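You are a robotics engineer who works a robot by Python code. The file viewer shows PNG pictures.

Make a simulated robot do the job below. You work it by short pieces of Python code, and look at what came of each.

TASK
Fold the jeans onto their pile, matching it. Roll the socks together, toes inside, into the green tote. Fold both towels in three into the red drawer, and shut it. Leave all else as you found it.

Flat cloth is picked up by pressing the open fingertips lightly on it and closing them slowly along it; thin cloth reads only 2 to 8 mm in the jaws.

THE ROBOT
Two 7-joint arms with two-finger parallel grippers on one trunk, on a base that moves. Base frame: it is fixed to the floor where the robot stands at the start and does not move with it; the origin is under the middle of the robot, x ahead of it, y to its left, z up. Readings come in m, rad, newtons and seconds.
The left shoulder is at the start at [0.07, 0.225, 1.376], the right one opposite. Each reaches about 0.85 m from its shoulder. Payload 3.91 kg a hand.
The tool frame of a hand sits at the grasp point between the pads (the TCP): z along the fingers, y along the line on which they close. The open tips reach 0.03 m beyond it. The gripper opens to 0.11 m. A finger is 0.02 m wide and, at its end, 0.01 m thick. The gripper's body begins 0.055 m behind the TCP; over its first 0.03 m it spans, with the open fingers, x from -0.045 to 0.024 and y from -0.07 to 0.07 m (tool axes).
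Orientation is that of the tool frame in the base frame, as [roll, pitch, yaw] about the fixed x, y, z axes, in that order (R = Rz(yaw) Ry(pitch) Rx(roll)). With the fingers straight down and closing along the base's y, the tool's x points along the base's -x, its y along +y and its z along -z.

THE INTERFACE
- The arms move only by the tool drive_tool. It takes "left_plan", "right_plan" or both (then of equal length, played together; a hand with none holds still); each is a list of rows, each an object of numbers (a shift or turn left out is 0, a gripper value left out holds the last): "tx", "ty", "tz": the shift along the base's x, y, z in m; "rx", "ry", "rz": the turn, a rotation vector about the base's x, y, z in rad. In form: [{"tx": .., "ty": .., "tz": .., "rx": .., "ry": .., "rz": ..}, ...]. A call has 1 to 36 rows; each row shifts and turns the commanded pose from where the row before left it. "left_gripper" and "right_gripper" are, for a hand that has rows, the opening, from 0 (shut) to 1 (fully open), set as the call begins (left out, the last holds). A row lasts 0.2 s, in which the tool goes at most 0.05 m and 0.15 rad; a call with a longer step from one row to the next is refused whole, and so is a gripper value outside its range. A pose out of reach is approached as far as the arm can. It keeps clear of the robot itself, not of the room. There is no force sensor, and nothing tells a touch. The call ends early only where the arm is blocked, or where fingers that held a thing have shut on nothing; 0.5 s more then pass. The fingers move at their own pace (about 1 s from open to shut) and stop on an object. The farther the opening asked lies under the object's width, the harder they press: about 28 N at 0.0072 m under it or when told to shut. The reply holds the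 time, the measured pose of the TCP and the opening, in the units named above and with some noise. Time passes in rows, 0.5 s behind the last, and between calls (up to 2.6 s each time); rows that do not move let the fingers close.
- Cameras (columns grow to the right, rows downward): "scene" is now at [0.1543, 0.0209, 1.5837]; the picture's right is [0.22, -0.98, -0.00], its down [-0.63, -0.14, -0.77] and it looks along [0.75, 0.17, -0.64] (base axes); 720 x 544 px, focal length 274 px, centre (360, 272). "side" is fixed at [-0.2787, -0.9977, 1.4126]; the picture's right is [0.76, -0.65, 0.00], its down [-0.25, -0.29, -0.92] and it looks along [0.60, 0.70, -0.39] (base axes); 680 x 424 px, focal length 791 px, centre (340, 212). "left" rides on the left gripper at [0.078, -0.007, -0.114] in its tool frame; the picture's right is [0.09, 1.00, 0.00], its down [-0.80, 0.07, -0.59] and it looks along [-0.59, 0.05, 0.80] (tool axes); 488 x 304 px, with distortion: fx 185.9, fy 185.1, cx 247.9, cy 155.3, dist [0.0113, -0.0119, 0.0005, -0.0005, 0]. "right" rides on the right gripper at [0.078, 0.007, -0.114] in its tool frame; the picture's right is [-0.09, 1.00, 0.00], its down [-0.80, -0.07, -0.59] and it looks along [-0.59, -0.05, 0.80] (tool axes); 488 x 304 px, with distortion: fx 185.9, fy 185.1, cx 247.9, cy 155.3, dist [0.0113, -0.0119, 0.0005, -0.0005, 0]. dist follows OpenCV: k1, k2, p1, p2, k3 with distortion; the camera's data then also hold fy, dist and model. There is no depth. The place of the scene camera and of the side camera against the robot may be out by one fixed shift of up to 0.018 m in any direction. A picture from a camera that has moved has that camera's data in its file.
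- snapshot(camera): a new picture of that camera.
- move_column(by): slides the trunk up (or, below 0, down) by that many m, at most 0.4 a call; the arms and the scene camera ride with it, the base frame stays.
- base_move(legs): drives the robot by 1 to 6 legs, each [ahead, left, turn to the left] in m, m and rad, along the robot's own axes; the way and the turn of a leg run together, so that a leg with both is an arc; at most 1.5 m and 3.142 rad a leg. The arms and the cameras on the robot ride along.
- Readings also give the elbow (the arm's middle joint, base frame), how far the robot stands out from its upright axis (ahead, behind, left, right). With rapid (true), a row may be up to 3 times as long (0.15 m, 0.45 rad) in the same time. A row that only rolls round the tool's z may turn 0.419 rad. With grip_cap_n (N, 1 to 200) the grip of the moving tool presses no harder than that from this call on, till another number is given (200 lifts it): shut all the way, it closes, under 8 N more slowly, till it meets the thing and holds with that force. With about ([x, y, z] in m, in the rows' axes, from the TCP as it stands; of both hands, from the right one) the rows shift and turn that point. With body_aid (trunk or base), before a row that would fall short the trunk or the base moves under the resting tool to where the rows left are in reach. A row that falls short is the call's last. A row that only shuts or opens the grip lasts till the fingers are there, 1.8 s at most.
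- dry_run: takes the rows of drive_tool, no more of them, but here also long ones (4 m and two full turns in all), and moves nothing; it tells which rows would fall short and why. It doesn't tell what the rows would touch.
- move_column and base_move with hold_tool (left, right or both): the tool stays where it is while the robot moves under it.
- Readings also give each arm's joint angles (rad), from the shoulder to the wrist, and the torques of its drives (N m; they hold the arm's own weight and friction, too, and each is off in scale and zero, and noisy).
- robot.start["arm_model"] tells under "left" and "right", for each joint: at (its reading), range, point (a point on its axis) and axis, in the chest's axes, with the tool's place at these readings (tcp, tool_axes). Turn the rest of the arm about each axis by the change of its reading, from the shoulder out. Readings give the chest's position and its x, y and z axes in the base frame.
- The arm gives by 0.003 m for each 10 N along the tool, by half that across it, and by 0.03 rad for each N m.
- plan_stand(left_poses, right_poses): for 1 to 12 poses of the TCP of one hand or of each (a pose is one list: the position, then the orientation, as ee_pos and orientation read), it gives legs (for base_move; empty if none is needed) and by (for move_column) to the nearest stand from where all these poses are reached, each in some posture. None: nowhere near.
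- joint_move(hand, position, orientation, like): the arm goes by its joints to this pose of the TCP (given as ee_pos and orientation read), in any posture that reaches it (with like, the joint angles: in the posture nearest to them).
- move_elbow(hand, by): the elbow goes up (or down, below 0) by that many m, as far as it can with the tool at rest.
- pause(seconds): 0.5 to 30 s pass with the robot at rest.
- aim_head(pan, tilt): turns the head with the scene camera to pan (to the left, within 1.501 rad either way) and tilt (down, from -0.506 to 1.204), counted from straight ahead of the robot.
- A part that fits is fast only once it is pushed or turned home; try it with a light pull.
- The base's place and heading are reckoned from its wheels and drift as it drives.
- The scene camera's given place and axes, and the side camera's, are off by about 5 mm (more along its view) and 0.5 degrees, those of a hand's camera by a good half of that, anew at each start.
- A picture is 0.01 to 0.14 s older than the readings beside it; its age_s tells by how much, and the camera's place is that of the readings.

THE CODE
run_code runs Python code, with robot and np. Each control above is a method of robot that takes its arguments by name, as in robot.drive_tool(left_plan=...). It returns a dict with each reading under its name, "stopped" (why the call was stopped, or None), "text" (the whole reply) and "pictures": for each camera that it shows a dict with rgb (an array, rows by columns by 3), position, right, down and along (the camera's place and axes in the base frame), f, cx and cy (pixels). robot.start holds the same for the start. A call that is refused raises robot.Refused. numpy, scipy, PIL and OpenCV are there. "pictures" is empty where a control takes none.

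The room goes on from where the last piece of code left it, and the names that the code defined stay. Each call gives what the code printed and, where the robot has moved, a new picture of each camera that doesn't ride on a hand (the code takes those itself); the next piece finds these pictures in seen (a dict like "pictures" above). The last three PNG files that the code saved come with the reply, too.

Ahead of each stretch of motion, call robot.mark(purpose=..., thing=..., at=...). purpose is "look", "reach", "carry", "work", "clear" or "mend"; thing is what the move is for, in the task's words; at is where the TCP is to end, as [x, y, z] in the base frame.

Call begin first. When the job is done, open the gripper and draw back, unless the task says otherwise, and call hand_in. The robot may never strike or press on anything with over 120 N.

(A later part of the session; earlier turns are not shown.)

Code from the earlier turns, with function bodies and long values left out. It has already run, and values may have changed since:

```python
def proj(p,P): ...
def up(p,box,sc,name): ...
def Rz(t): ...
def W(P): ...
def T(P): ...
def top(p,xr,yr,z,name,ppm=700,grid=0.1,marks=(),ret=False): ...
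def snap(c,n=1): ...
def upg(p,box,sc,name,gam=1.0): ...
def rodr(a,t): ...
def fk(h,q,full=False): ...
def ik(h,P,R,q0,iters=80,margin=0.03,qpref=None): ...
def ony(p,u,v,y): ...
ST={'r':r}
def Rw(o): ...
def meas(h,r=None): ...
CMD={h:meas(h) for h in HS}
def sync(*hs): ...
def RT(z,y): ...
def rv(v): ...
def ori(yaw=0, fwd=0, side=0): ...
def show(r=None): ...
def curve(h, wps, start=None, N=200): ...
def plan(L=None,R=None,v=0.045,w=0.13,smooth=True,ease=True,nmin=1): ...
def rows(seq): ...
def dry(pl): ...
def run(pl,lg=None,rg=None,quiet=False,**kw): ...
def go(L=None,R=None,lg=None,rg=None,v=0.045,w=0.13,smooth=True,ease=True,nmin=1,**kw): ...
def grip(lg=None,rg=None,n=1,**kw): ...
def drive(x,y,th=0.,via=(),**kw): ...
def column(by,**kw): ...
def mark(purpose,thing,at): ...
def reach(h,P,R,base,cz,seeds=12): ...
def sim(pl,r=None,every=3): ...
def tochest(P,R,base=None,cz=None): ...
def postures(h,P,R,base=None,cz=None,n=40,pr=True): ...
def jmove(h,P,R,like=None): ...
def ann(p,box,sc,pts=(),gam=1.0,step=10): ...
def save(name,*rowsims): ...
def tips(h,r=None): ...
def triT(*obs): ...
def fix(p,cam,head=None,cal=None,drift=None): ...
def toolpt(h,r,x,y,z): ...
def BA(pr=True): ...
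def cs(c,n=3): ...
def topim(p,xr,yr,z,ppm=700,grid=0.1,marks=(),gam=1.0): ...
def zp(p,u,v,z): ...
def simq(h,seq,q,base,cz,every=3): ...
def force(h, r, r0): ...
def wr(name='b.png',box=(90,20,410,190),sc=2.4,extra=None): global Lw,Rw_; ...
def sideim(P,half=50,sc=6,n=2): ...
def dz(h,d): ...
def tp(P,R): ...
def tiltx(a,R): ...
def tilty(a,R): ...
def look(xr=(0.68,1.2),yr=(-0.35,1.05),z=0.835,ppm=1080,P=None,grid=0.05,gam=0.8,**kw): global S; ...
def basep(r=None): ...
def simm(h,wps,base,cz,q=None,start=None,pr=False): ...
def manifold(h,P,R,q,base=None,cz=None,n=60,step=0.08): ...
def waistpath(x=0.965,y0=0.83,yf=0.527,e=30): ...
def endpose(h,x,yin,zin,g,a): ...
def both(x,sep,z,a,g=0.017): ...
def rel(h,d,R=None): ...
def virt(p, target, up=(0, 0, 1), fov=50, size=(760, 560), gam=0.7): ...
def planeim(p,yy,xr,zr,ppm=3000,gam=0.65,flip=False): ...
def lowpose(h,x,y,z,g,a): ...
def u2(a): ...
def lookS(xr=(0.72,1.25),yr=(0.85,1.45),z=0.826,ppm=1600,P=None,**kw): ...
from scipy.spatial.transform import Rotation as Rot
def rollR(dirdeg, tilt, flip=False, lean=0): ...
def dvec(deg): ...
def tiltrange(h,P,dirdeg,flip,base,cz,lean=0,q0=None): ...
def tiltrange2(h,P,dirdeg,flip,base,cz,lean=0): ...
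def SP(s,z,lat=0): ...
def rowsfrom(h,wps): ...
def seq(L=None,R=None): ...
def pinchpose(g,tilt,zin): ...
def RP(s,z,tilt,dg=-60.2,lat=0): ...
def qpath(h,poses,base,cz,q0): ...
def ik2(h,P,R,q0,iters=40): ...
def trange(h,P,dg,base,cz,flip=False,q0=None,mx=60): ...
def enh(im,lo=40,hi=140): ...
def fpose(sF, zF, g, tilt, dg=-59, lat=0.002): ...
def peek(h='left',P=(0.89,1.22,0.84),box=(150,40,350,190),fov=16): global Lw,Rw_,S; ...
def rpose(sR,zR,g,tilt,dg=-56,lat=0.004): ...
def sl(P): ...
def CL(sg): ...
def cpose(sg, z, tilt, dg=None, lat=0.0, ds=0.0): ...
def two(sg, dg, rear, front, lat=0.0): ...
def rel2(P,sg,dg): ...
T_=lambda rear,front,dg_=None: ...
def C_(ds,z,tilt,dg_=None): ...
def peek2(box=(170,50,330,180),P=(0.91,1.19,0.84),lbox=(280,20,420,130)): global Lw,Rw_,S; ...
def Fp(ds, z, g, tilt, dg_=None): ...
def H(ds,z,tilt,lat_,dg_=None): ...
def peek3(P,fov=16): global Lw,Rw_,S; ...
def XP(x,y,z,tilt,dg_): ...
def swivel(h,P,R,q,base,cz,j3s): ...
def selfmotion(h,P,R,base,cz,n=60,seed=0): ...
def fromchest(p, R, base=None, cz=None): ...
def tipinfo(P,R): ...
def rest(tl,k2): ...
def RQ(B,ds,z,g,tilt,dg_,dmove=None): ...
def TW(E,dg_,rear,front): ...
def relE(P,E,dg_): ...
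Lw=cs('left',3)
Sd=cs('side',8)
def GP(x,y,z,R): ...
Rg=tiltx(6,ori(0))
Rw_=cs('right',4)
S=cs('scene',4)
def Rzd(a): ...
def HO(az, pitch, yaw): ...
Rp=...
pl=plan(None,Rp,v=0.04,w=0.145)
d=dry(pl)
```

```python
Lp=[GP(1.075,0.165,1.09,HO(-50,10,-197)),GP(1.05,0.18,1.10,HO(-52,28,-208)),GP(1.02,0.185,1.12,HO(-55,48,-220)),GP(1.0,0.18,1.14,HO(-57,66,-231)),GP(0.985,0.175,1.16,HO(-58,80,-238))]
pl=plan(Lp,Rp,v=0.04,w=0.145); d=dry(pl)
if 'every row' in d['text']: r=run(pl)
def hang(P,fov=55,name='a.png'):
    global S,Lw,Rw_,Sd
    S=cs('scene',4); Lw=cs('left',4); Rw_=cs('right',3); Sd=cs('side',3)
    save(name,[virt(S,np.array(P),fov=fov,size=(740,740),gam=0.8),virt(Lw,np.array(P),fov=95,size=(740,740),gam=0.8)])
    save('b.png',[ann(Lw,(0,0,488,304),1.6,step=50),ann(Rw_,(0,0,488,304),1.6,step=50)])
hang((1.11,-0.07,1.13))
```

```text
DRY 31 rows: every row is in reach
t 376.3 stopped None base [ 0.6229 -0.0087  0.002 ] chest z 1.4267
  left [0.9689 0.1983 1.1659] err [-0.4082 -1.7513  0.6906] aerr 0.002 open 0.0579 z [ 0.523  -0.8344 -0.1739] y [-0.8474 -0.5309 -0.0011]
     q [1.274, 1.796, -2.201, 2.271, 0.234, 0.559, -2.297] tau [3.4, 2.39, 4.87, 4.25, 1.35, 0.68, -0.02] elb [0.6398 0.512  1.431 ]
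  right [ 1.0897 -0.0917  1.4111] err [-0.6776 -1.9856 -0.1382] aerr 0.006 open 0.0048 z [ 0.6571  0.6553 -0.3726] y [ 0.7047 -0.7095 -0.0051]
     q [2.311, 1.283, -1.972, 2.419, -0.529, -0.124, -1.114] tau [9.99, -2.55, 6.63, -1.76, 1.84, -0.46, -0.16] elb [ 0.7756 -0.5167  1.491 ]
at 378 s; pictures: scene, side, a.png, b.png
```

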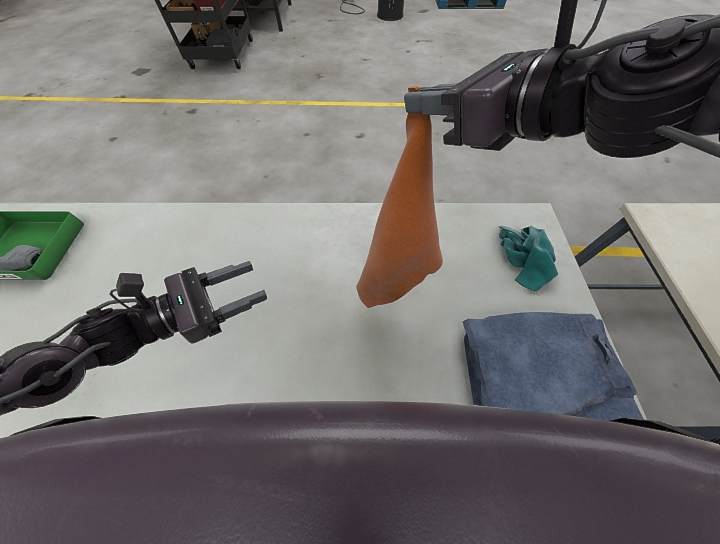

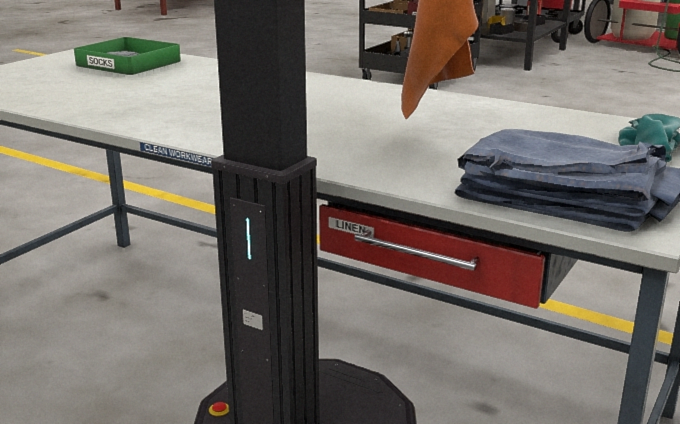

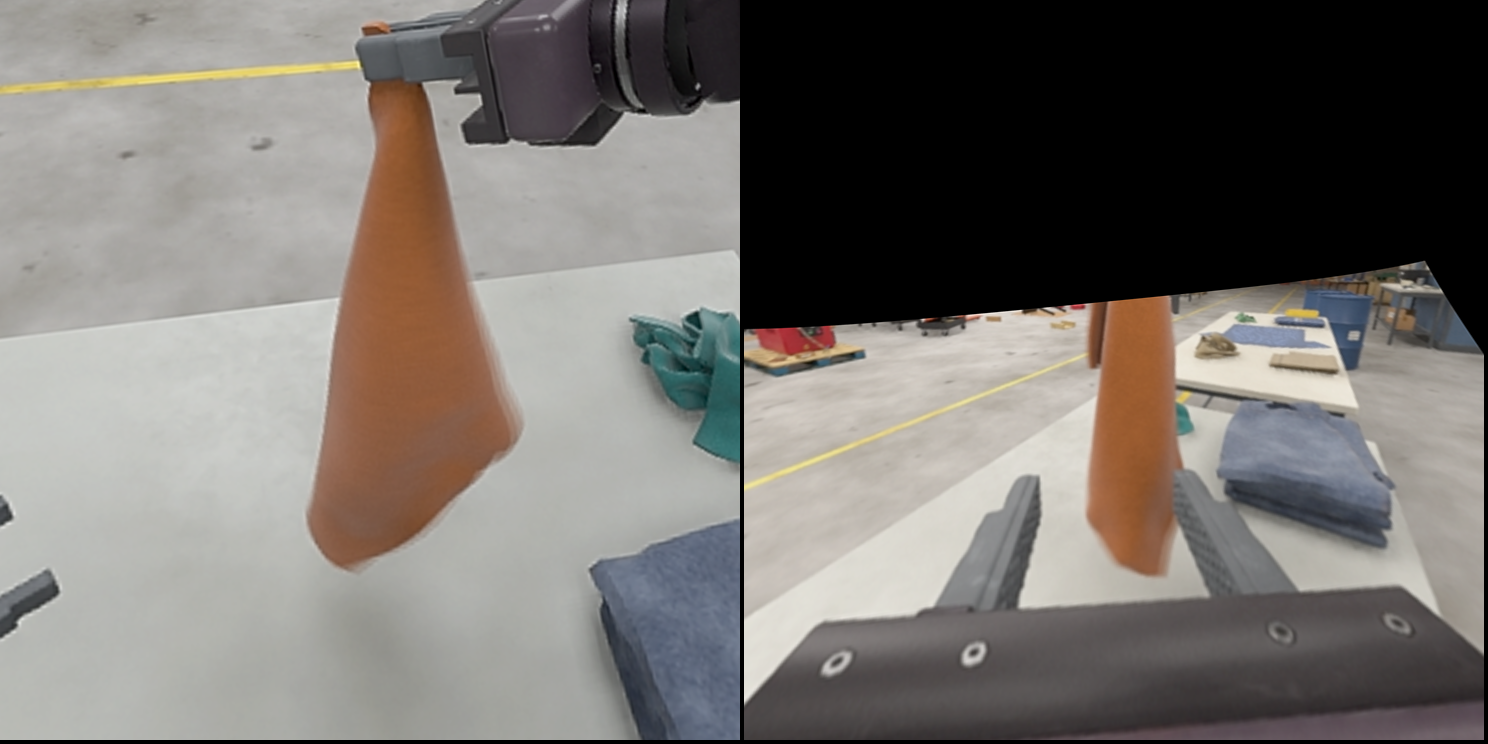

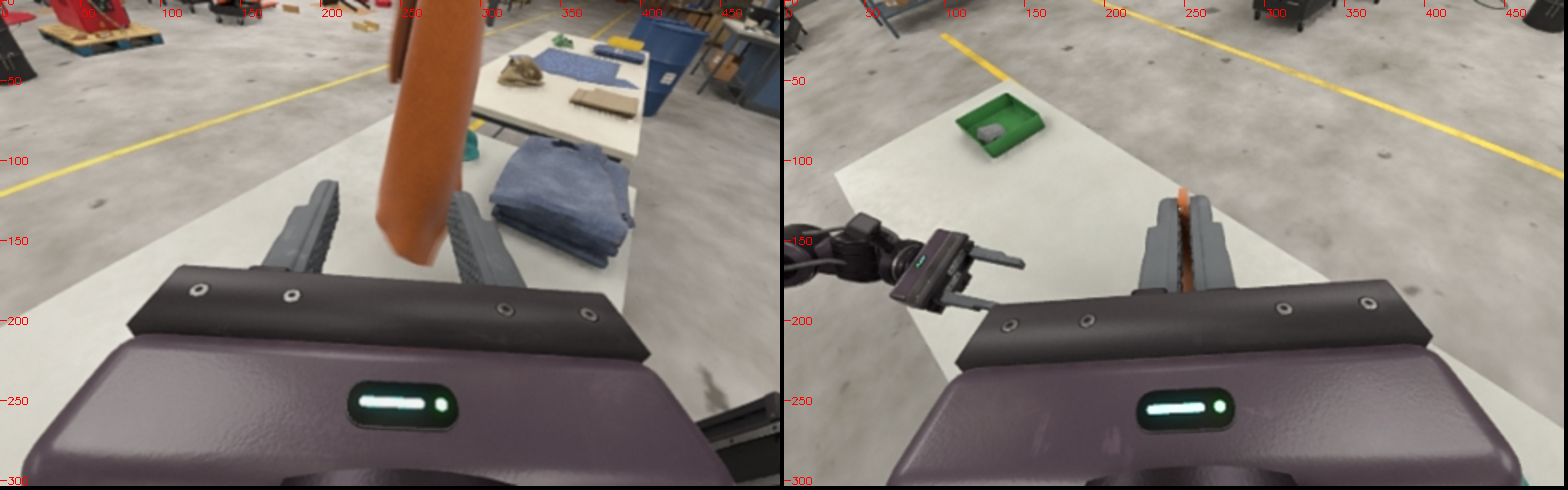

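```python
SIDE=dict(dth=-0.045,off=np.array([-0.019,0.012,0.0]))
def side(n=3):
    p=dict(cs('side',n)); Rr=Rzd(np.degrees(SIDE['dth']))
    for k in ('right','down','along'): p[k]=Rr@np.array(p[k])
    p['position']=Rr@np.array(p['position'])+W(SIDE['off'])
    return p
Sd=side(3); S=cs('scene',3); Lw=cs('left',3)
print(Sd.keys())
chk=[(1.491,0.6,0.8215),(1.491,0.0,0.8215),(0.70,0.6,0.8215),(0.70,-0.5,0.8215),(1.3571,-0.4809,0.8471)]
print([np.round(proj(Sd,W(np.array(c))),1) for c in chk])
save('a.png',[ann(Sd,(380,0,520,135),5.5,gam=0.7),ann(S,(340,70,470,320),3,gam=0.7)])
save('b.png',[ann(Lw,(200,0,330,180),4.5,gam=0.7),ann(Sd,(300,60,680,300),2.4,pts=[W(np.array(c)) for c in chk[:0]],step=50)])
```

```text
dict_keys(['position', 'right', 'down', 'along', 'f', 'cx', 'cy', 'age_s', 'rgb', 'raw'])
[array([291.1,  69.8]), array([463.7,  94.7]), array([106.9, 132.1]), array([547.8, 228.9]), array([626.2, 122.9])]
at 381 s; pictures: a.png, b.png
```

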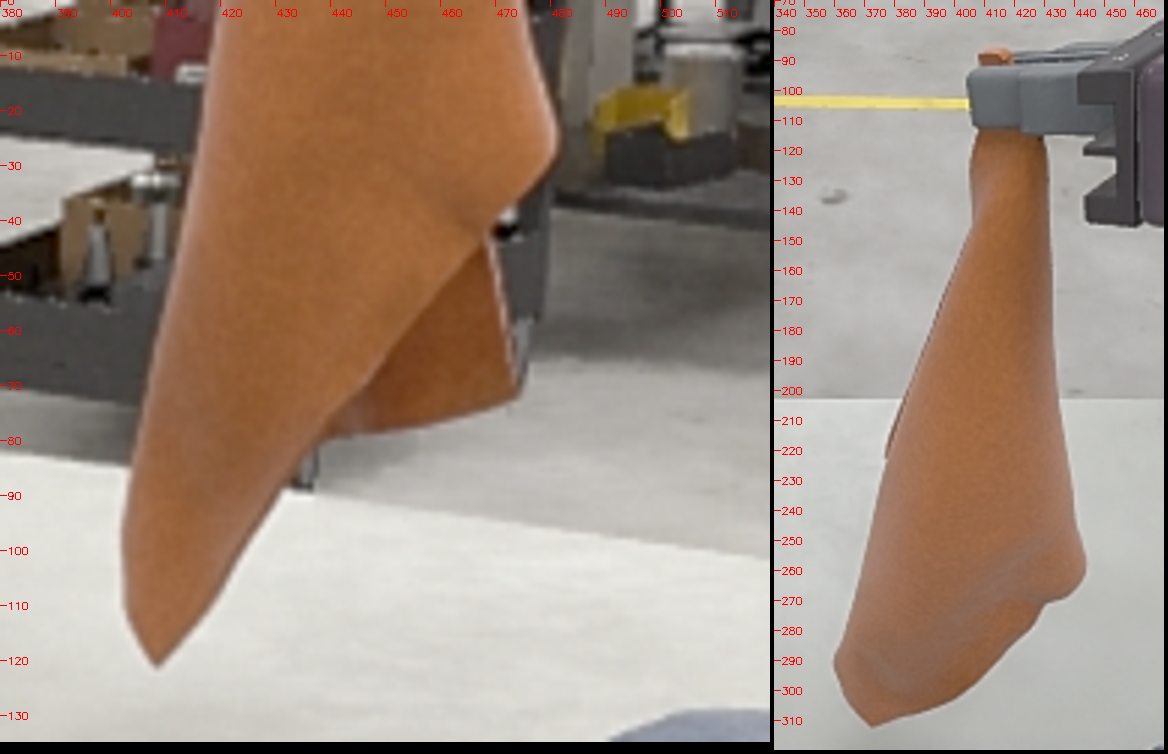

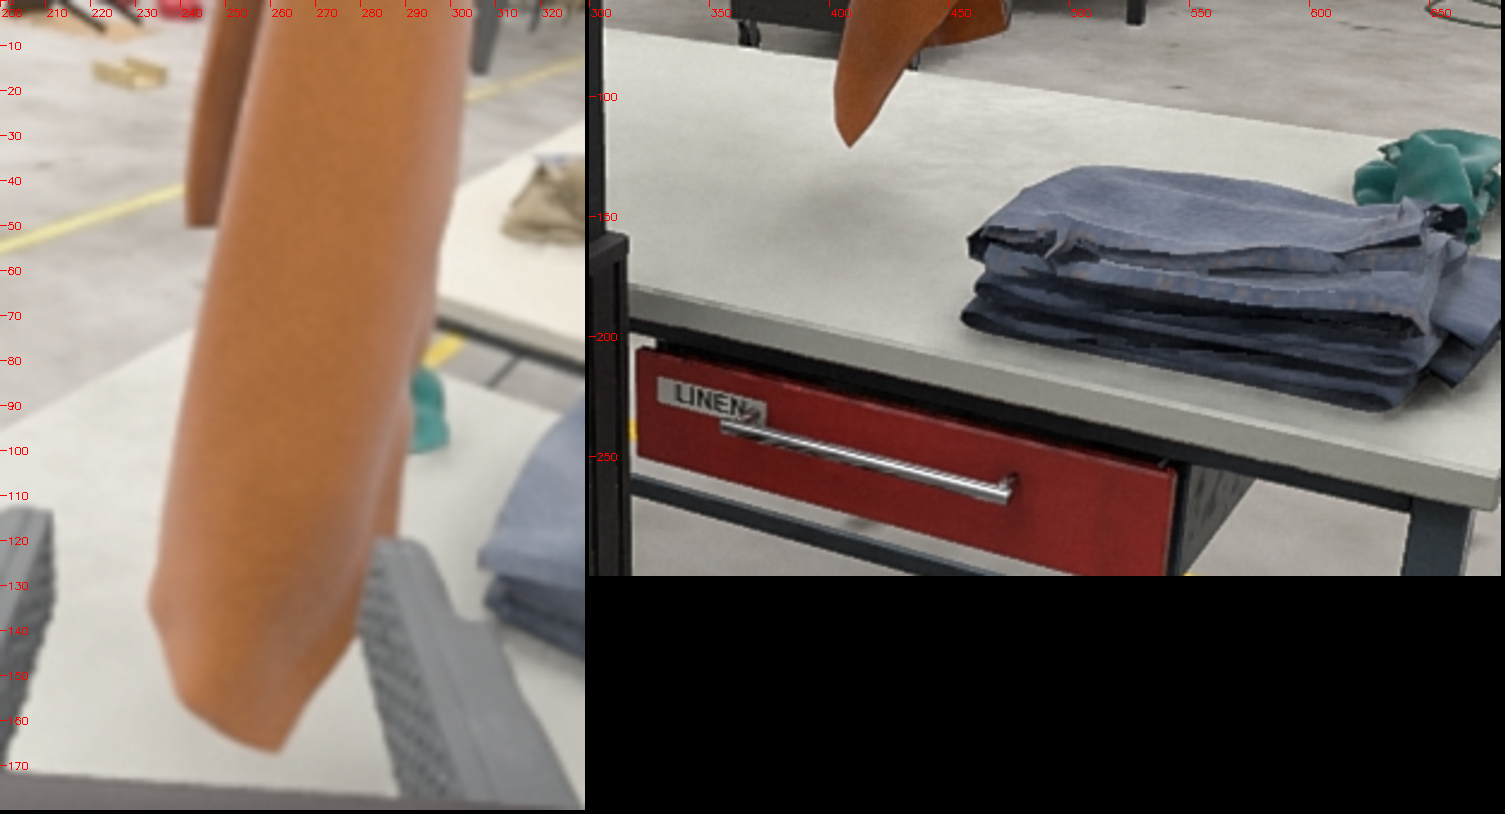

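```python
print('C',triT((S,372,311.5),(Sd,408.5,121),(Lw,261,167)))
print('B',triT((S,377.5,222),(Lw,241,50)))
ST['r']=robot.pause(seconds=3)
S=cs('scene',2); Lw=cs('left',2); Sd=side(2)
save('a.png',[ann(Sd,(380,0,520,135),5.5,gam=0.7),ann(S,(340,170,470,320),5,gam=0.7)])
save('b.png',[ann(Lw,(200,0,330,180),4.5,gam=0.7)])
```

```text
C (array([ 1.0452, -0.0417,  0.8597]), [0.0044, 0.0056, 0.0018])
B (array([ 1.1351, -0.043 ,  1.1383]), [0.0006, 0.0006])
at 385 s; pictures: scene, side, a.png, b.png
```

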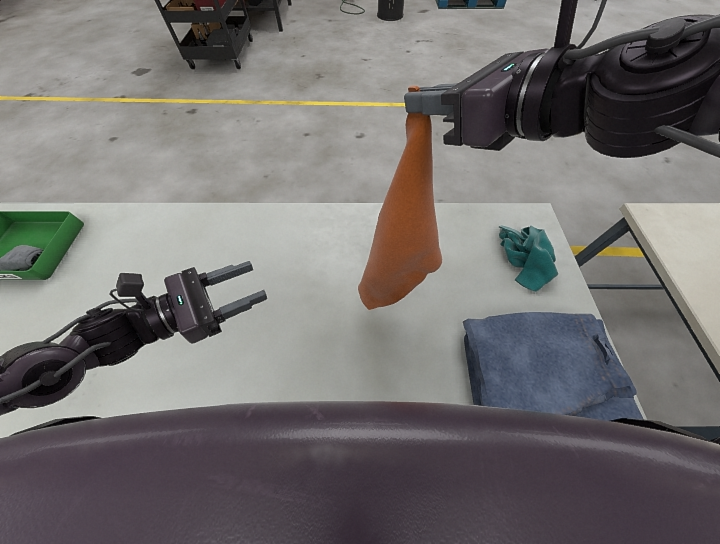

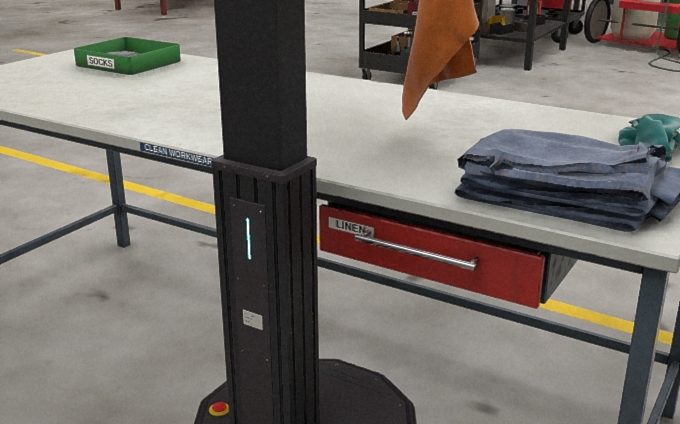

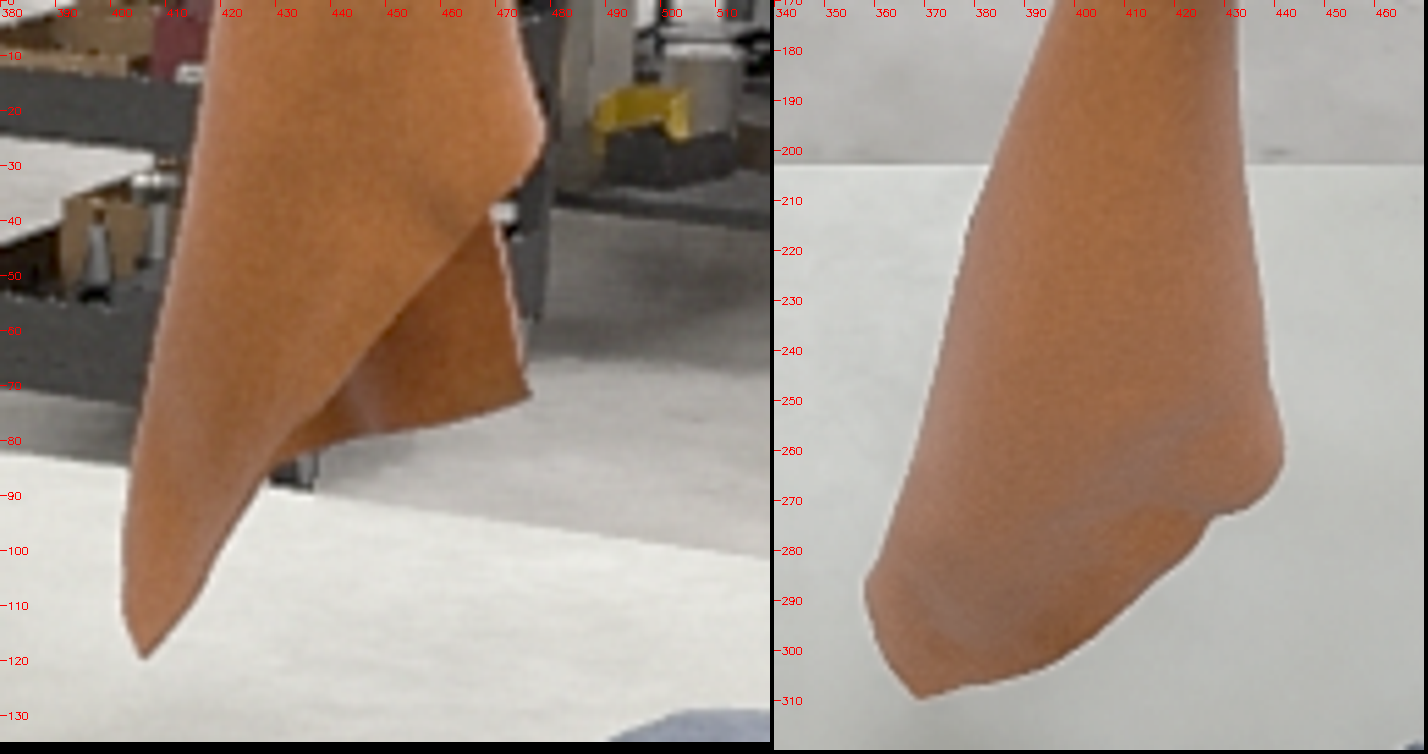

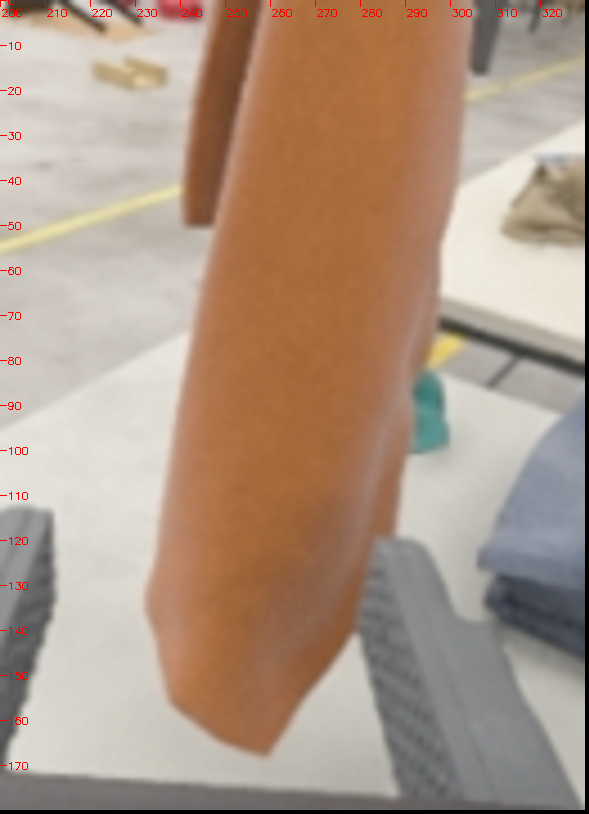

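```python
mark('reach','orange towel (second corner)',(1.135,-0.04,1.15))
Lp=[GP(1.06,0.14,1.155,HO(-72,84,-252)),GP(1.135,0.075,1.15,HO(-90,88,-270))]
pl=plan(Lp,None,v=0.035); d=dry(pl)
if 'every row' in d['text']: r=run(pl,lg=0.05)
Lw0=Lw
S=cs('scene',2); Lw=cs('left',2); Sd=side(2)
save('a.png',[ann(Lw,(150,0,350,200),4,gam=0.7),ann(S,(330,150,470,320),4.5,gam=0.7)])
```

```text
DRY 8 rows: every row is in reach
t 387.9 stopped None base [ 0.625  -0.0094  0.002 ] chest z 1.4267
  left [1.135  0.1025 1.1518] err [-0.0026 -2.5316  0.753 ] aerr 0.007 open 0.0517 z [ 0.0045 -0.9995 -0.0316] y [-1.     -0.0046  0.0038]
     q [1.234, 0.927, -1.943, 1.454, 0.384, 1.023, -1.873] tau [14.29, 2.38, 7.75, 1.14, 1.49, 0.47, -0.02] elb [0.8745 0.445  1.356 ]
  right [ 1.0899 -0.0923  1.4109] err [-0.4491 -2.6695 -0.3382] aerr 0.007 open 0.0048 z [ 0.657   0.6554 -0.3725] y [ 0.7046 -0.7096 -0.0058]
     q [2.314, 1.286, -1.97, 2.424, -0.532, -0.126, -1.112] tau [10.43, -2.83, 6.7, -1.77, 1.71, -0.42, -0.13] elb [ 0.7756 -0.5167  1.49  ]
at 388 s; pictures: scene, side, a.png
```

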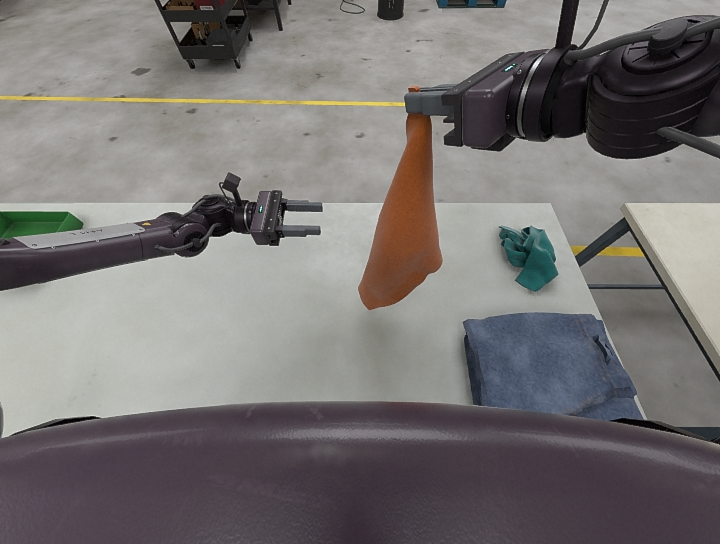

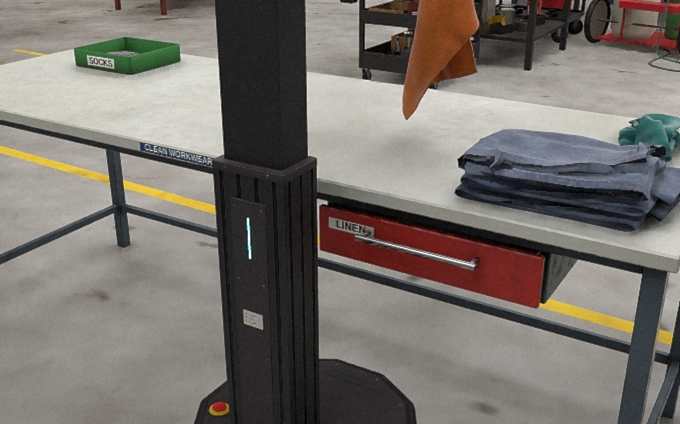

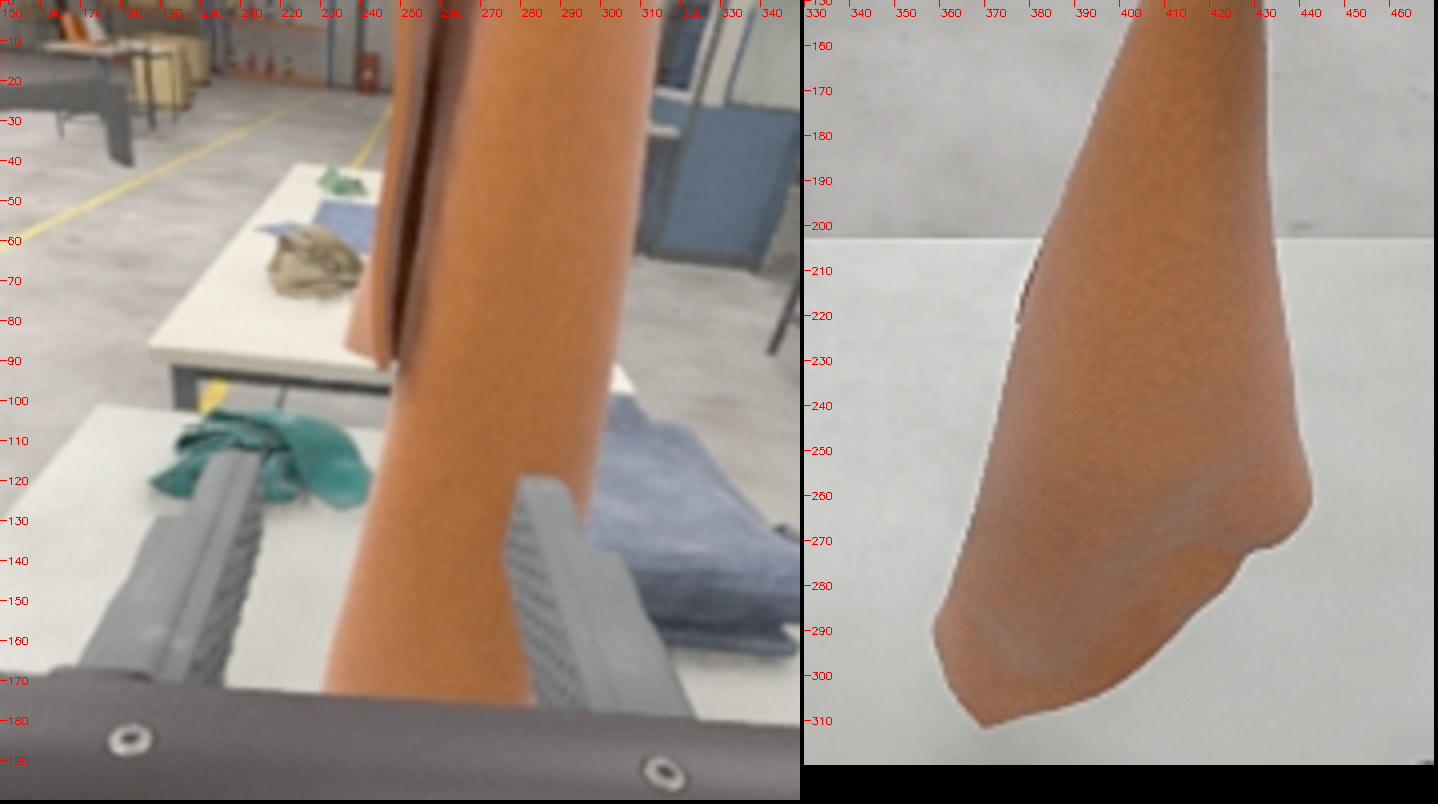

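```python
import inspect,time
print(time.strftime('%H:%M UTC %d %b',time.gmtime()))
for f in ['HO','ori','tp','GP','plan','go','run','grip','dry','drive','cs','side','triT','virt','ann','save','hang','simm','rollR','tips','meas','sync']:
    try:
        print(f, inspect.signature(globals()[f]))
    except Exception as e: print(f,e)
show()
S=cs('scene',4);Lw1=cs('left',4);Rw_=cs('right',4);Sd=side(4)
print(S.keys())
save('a.png',[S['rgb']])
save('b.png',[ann(Lw1,(0,0,488,304),2,1.0,50)])
save('c.png',[Sd['rgb']])
```

```text
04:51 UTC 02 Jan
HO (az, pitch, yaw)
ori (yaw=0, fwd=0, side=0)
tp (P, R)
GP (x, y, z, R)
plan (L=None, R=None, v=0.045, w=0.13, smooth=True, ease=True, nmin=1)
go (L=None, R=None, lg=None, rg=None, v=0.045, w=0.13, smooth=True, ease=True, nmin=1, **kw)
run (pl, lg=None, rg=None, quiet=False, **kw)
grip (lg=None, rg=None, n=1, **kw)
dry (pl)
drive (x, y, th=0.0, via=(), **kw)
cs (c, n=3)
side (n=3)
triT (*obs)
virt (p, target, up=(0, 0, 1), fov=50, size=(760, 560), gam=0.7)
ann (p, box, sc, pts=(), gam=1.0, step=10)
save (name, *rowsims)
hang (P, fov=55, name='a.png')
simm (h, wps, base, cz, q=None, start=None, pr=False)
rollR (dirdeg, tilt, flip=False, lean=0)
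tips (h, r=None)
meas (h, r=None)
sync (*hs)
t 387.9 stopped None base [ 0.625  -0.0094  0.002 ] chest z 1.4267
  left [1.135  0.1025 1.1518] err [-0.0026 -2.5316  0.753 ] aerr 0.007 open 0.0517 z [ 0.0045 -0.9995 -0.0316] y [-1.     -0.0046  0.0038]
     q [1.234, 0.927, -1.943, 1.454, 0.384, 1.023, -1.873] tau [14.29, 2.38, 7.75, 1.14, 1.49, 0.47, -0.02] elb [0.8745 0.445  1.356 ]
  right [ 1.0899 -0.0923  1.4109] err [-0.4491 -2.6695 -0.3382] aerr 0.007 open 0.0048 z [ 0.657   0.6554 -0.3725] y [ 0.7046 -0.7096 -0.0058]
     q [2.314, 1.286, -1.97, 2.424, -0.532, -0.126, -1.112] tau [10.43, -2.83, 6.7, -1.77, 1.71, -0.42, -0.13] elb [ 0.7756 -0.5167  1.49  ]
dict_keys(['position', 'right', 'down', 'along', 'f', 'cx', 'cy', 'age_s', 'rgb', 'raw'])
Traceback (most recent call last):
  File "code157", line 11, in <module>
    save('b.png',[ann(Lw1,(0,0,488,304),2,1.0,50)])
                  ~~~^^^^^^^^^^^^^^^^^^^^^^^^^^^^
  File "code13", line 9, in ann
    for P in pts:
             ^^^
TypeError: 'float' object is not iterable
at 388 s; pictures: a.png
```

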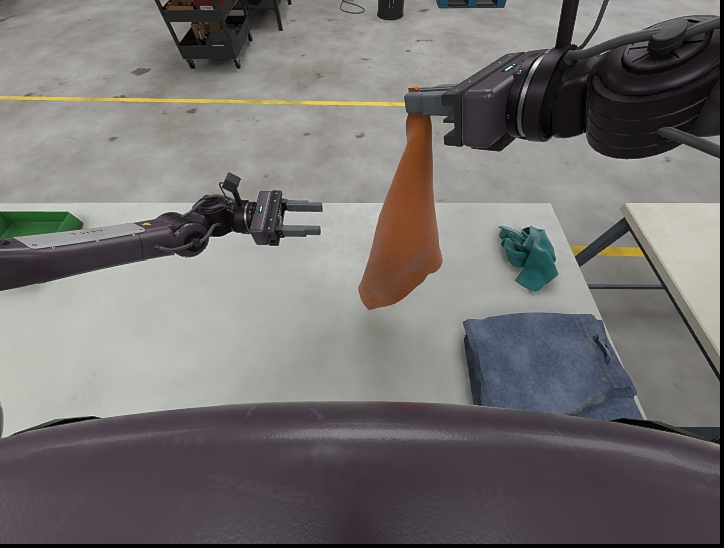

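```python
save('a.png',[ann(S,(330,80,480,330),4,step=20)])
save('b.png',[ann(Lw1,(150,0,370,220),4,step=20)])
save('c.png',[Sd['rgb'],Rw_['rgb']])
```

```text
at 388 s; pictures: a.png, b.png, c.png
```

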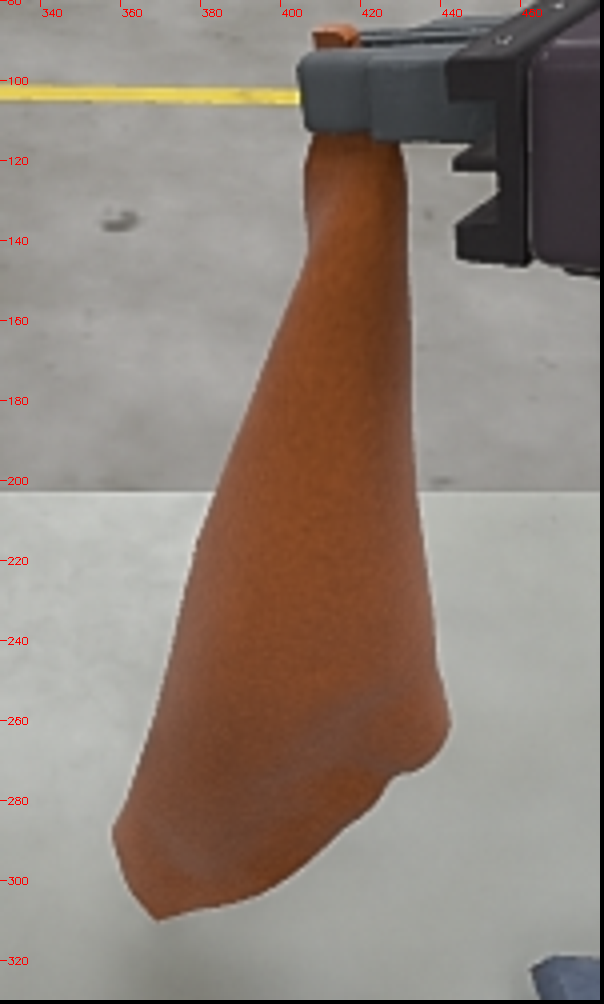

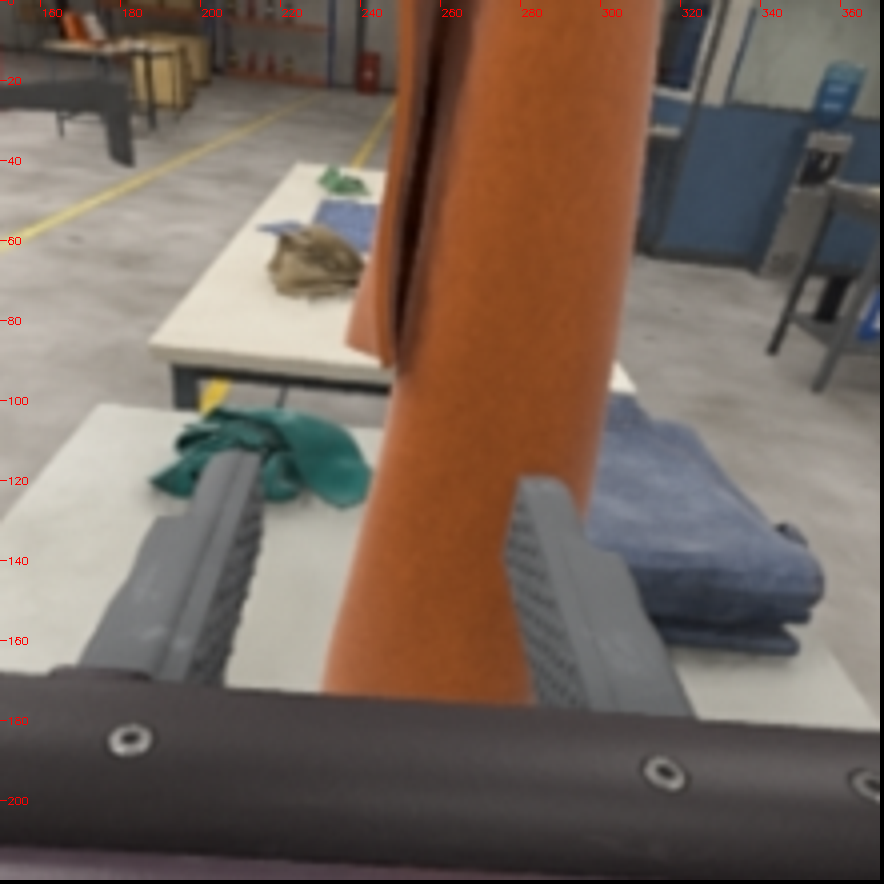

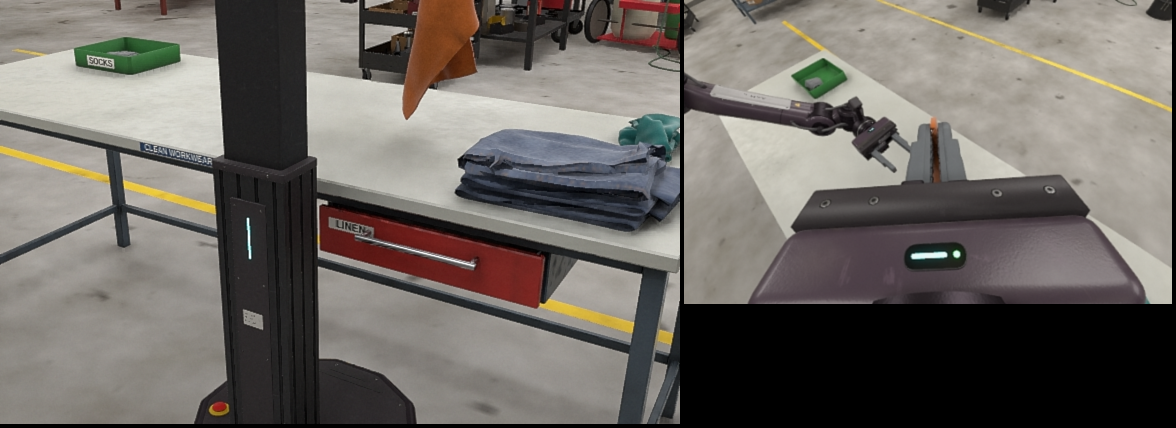

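```python
print(T(Lw0['position']),T(Lw1['position']))
save('a.png',[ann(Lw0,(190,0,310,150),6,step=10,gam=0.8)])
save('b.png',[ann(Lw1,(200,0,320,150),6,step=10,gam=0.8)])
print(triT((Lw0,241,50),(Lw1,247,91)))
print(triT((S,377.5,222),(Lw1,247,91)))
print(triT((S,377.5,222),(Lw0,241,50),(Lw1,247,91)))
```

```text
[0.9222 0.2812 1.2574] [1.1399 0.2099 1.2277]
(array([ 1.1348, -0.0418,  1.1399]), [0.0008, 0.0008])
(array([ 1.1345, -0.0435,  1.1398]), [0.0004, 0.0004])
(array([ 1.135 , -0.0432,  1.1393]), [0.0005, 0.0009, 0.0009])
at 388 s; pictures: a.png, b.png
```

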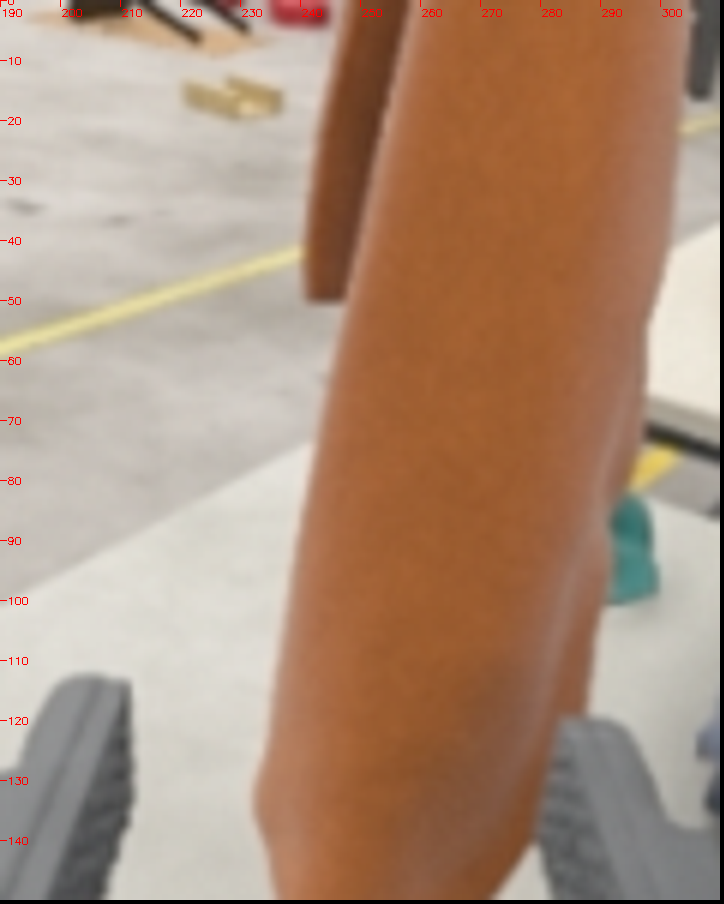

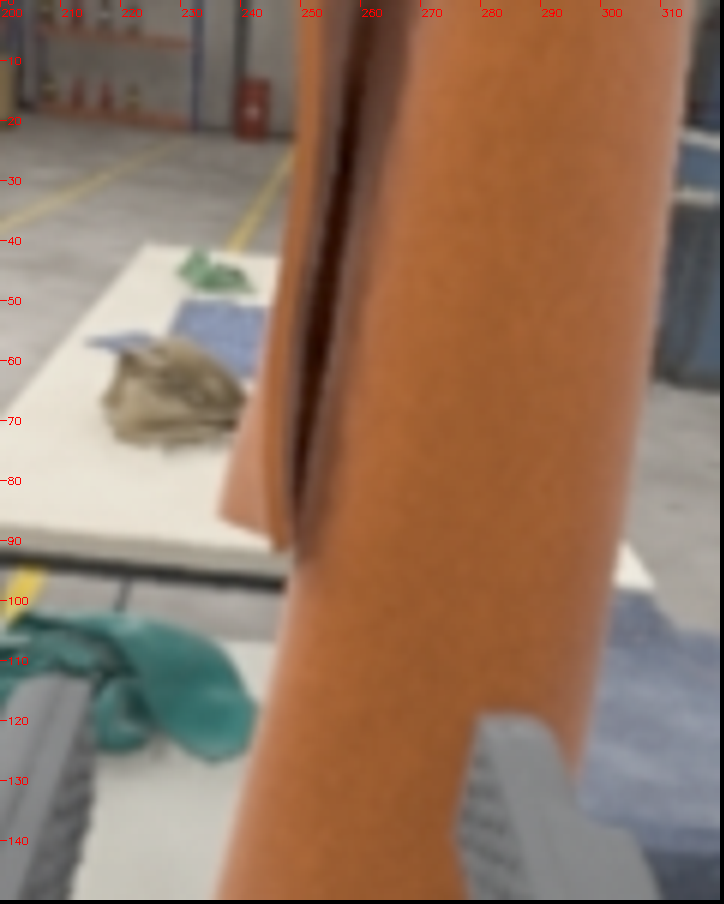

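```python
B=np.array([1.135,-0.043,1.139])
az=-72
d=np.array([np.cos(np.radians(az)),np.sin(np.radians(az)),0]); n=np.array([-d[1],d[0],0])
RL=HO(az,88,az-180)
print(n, RL)
P1=B-0.015*d+0.006*n+np.array([0,0,0.015])
P2=B+0.032*d+0.006*n+np.array([0,0,0.014])
pl=plan(L=[tp(P1-0.035*d,RL),tp(P1,RL)],v=0.025,w=0.09)
print(dry(pl)['text'][:300])
pl2=plan(L=[tp(P1-0.035*d,RL),tp(P1,RL),tp(P2,RL)],v=0.025,w=0.09)
print(dry(pl2)['text'][:300])
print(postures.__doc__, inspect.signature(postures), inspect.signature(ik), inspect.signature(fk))
for j in robot.start['arm_model']['right']['joints'] if 'joints' in robot.start['arm_model']['right'] else []: print(j['range'])
```

```text
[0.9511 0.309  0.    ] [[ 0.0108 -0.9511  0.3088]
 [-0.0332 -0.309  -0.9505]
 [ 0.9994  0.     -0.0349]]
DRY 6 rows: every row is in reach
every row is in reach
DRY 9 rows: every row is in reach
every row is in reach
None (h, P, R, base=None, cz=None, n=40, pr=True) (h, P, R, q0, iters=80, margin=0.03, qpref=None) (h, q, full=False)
at 388 s; pictures: scene, side
```

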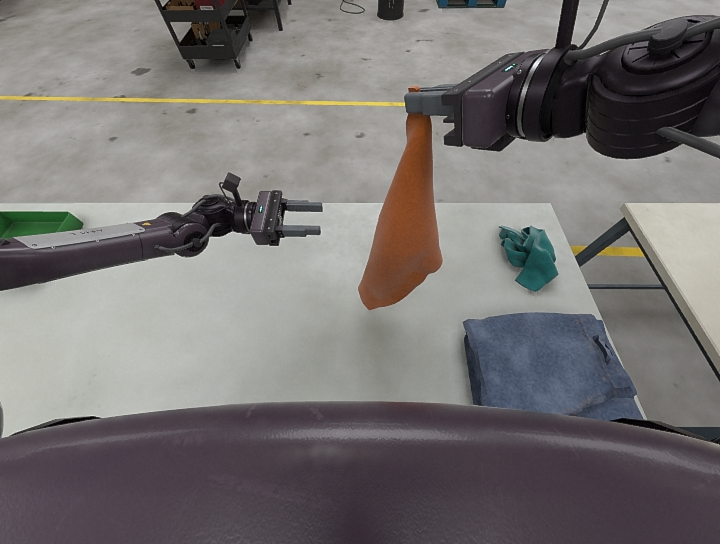

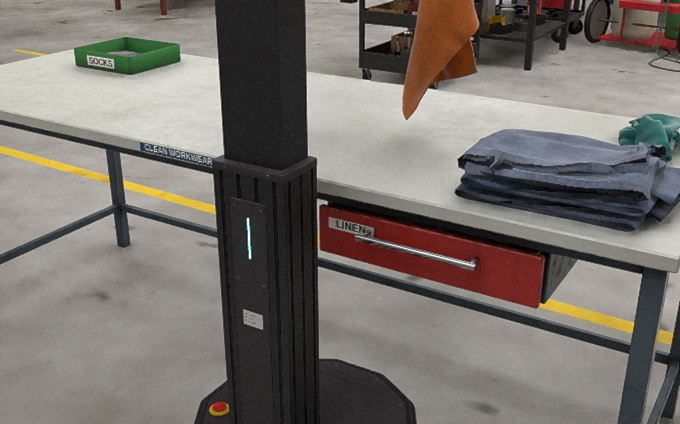

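```python
mark('reach','orange towel, second corner',P2)
run(pl,lg=0.03,grip_cap_n=18)
S=cs('scene',3);Lw=cs('left',3)
print(triT((S,377.5,222),(Lw1,247,91)), proj(Lw,W(B)))
save('a.png',[ann(Lw,(150,0,370,220),4,step=20,gam=0.8)])
save('b.png',[ann(S,(300,80,480,330),4,step=20)])
```

```text
t 390.1 stopped None base [ 0.6245 -0.0094  0.002 ] chest z 1.4264
  left [ 1.1263 -0.0009  1.1563] err [-0.5402 -2.5159  1.253 ] aerr 0.003 open 0.0299 z [ 0.3113 -0.9496 -0.0368] y [-0.9503 -0.3115 -0.0008]
     q [1.199, 0.855, -1.955, 1.74, 0.438, 0.394, -1.963] tau [13.3, 1.51, 7.79, 2.56, 1.78, 0.49, -0.03] elb [0.8861 0.4305 1.343 ]
  right [ 1.0893 -0.0924  1.4111] err [-1.0806 -2.705  -0.1382] aerr 0.006 open 0.0048 z [ 0.6571  0.6553 -0.3726] y [ 0.7047 -0.7095 -0.0051]
     q [2.314, 1.286, -1.97, 2.424, -0.532, -0.124, -1.11] tau [10.62, -3.27, 6.39, -2.11, 1.79, -0.5, -0.15] elb [ 0.7756 -0.5167  1.49  ]
(array([ 1.1344, -0.0439,  1.1396]), [0.0005, 0.0005]) [249.8592 135.4266]
at 391 s; pictures: scene, side, a.png, b.png
```

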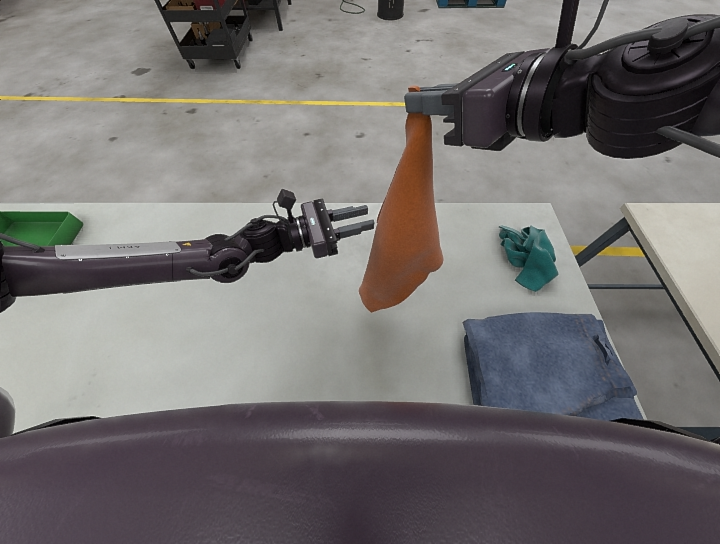

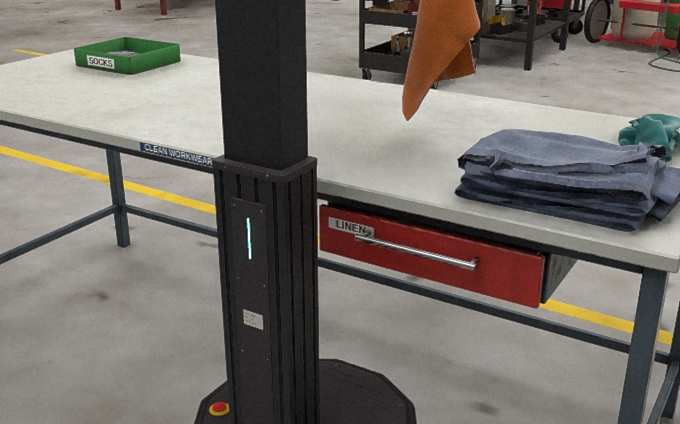

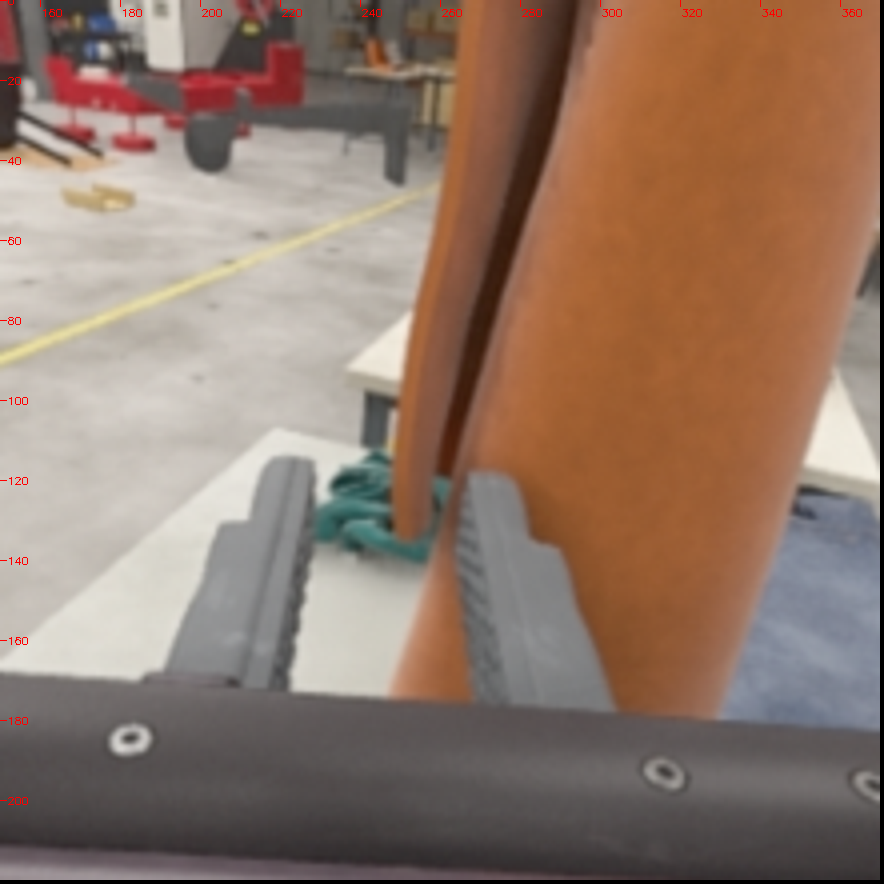

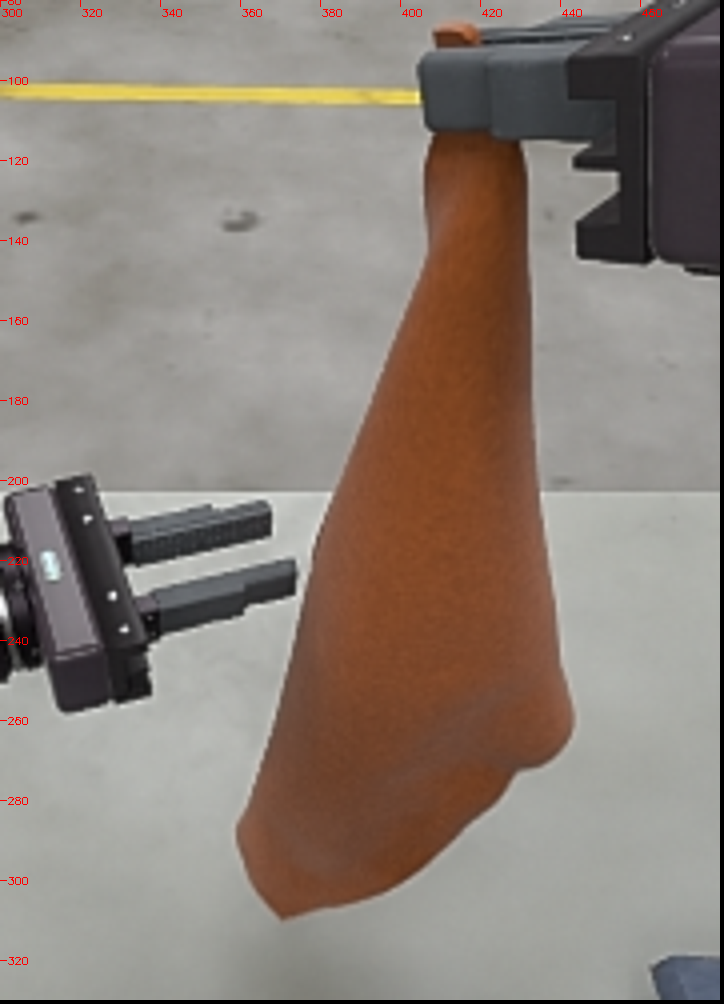

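```python
up=np.array([0,0,0.014])
pl=plan(L=[tp(B+0.004*d+0.007*n+up,RL),tp(B+0.016*d+0.015*n+up,RL),tp(B+0.034*d+0.017*n+up,RL)],v=0.014,w=0.09)
run(pl,quiet=True)
S=cs('scene',3);Lw=cs('left',3)
save('a.png',[ann(Lw,(150,0,370,220),4,step=20,gam=0.8)])
save('b.png',[ann(S,(300,80,480,330),4,step=20)])
```

```text
at 394 s; pictures: scene, side, a.png, b.png
```

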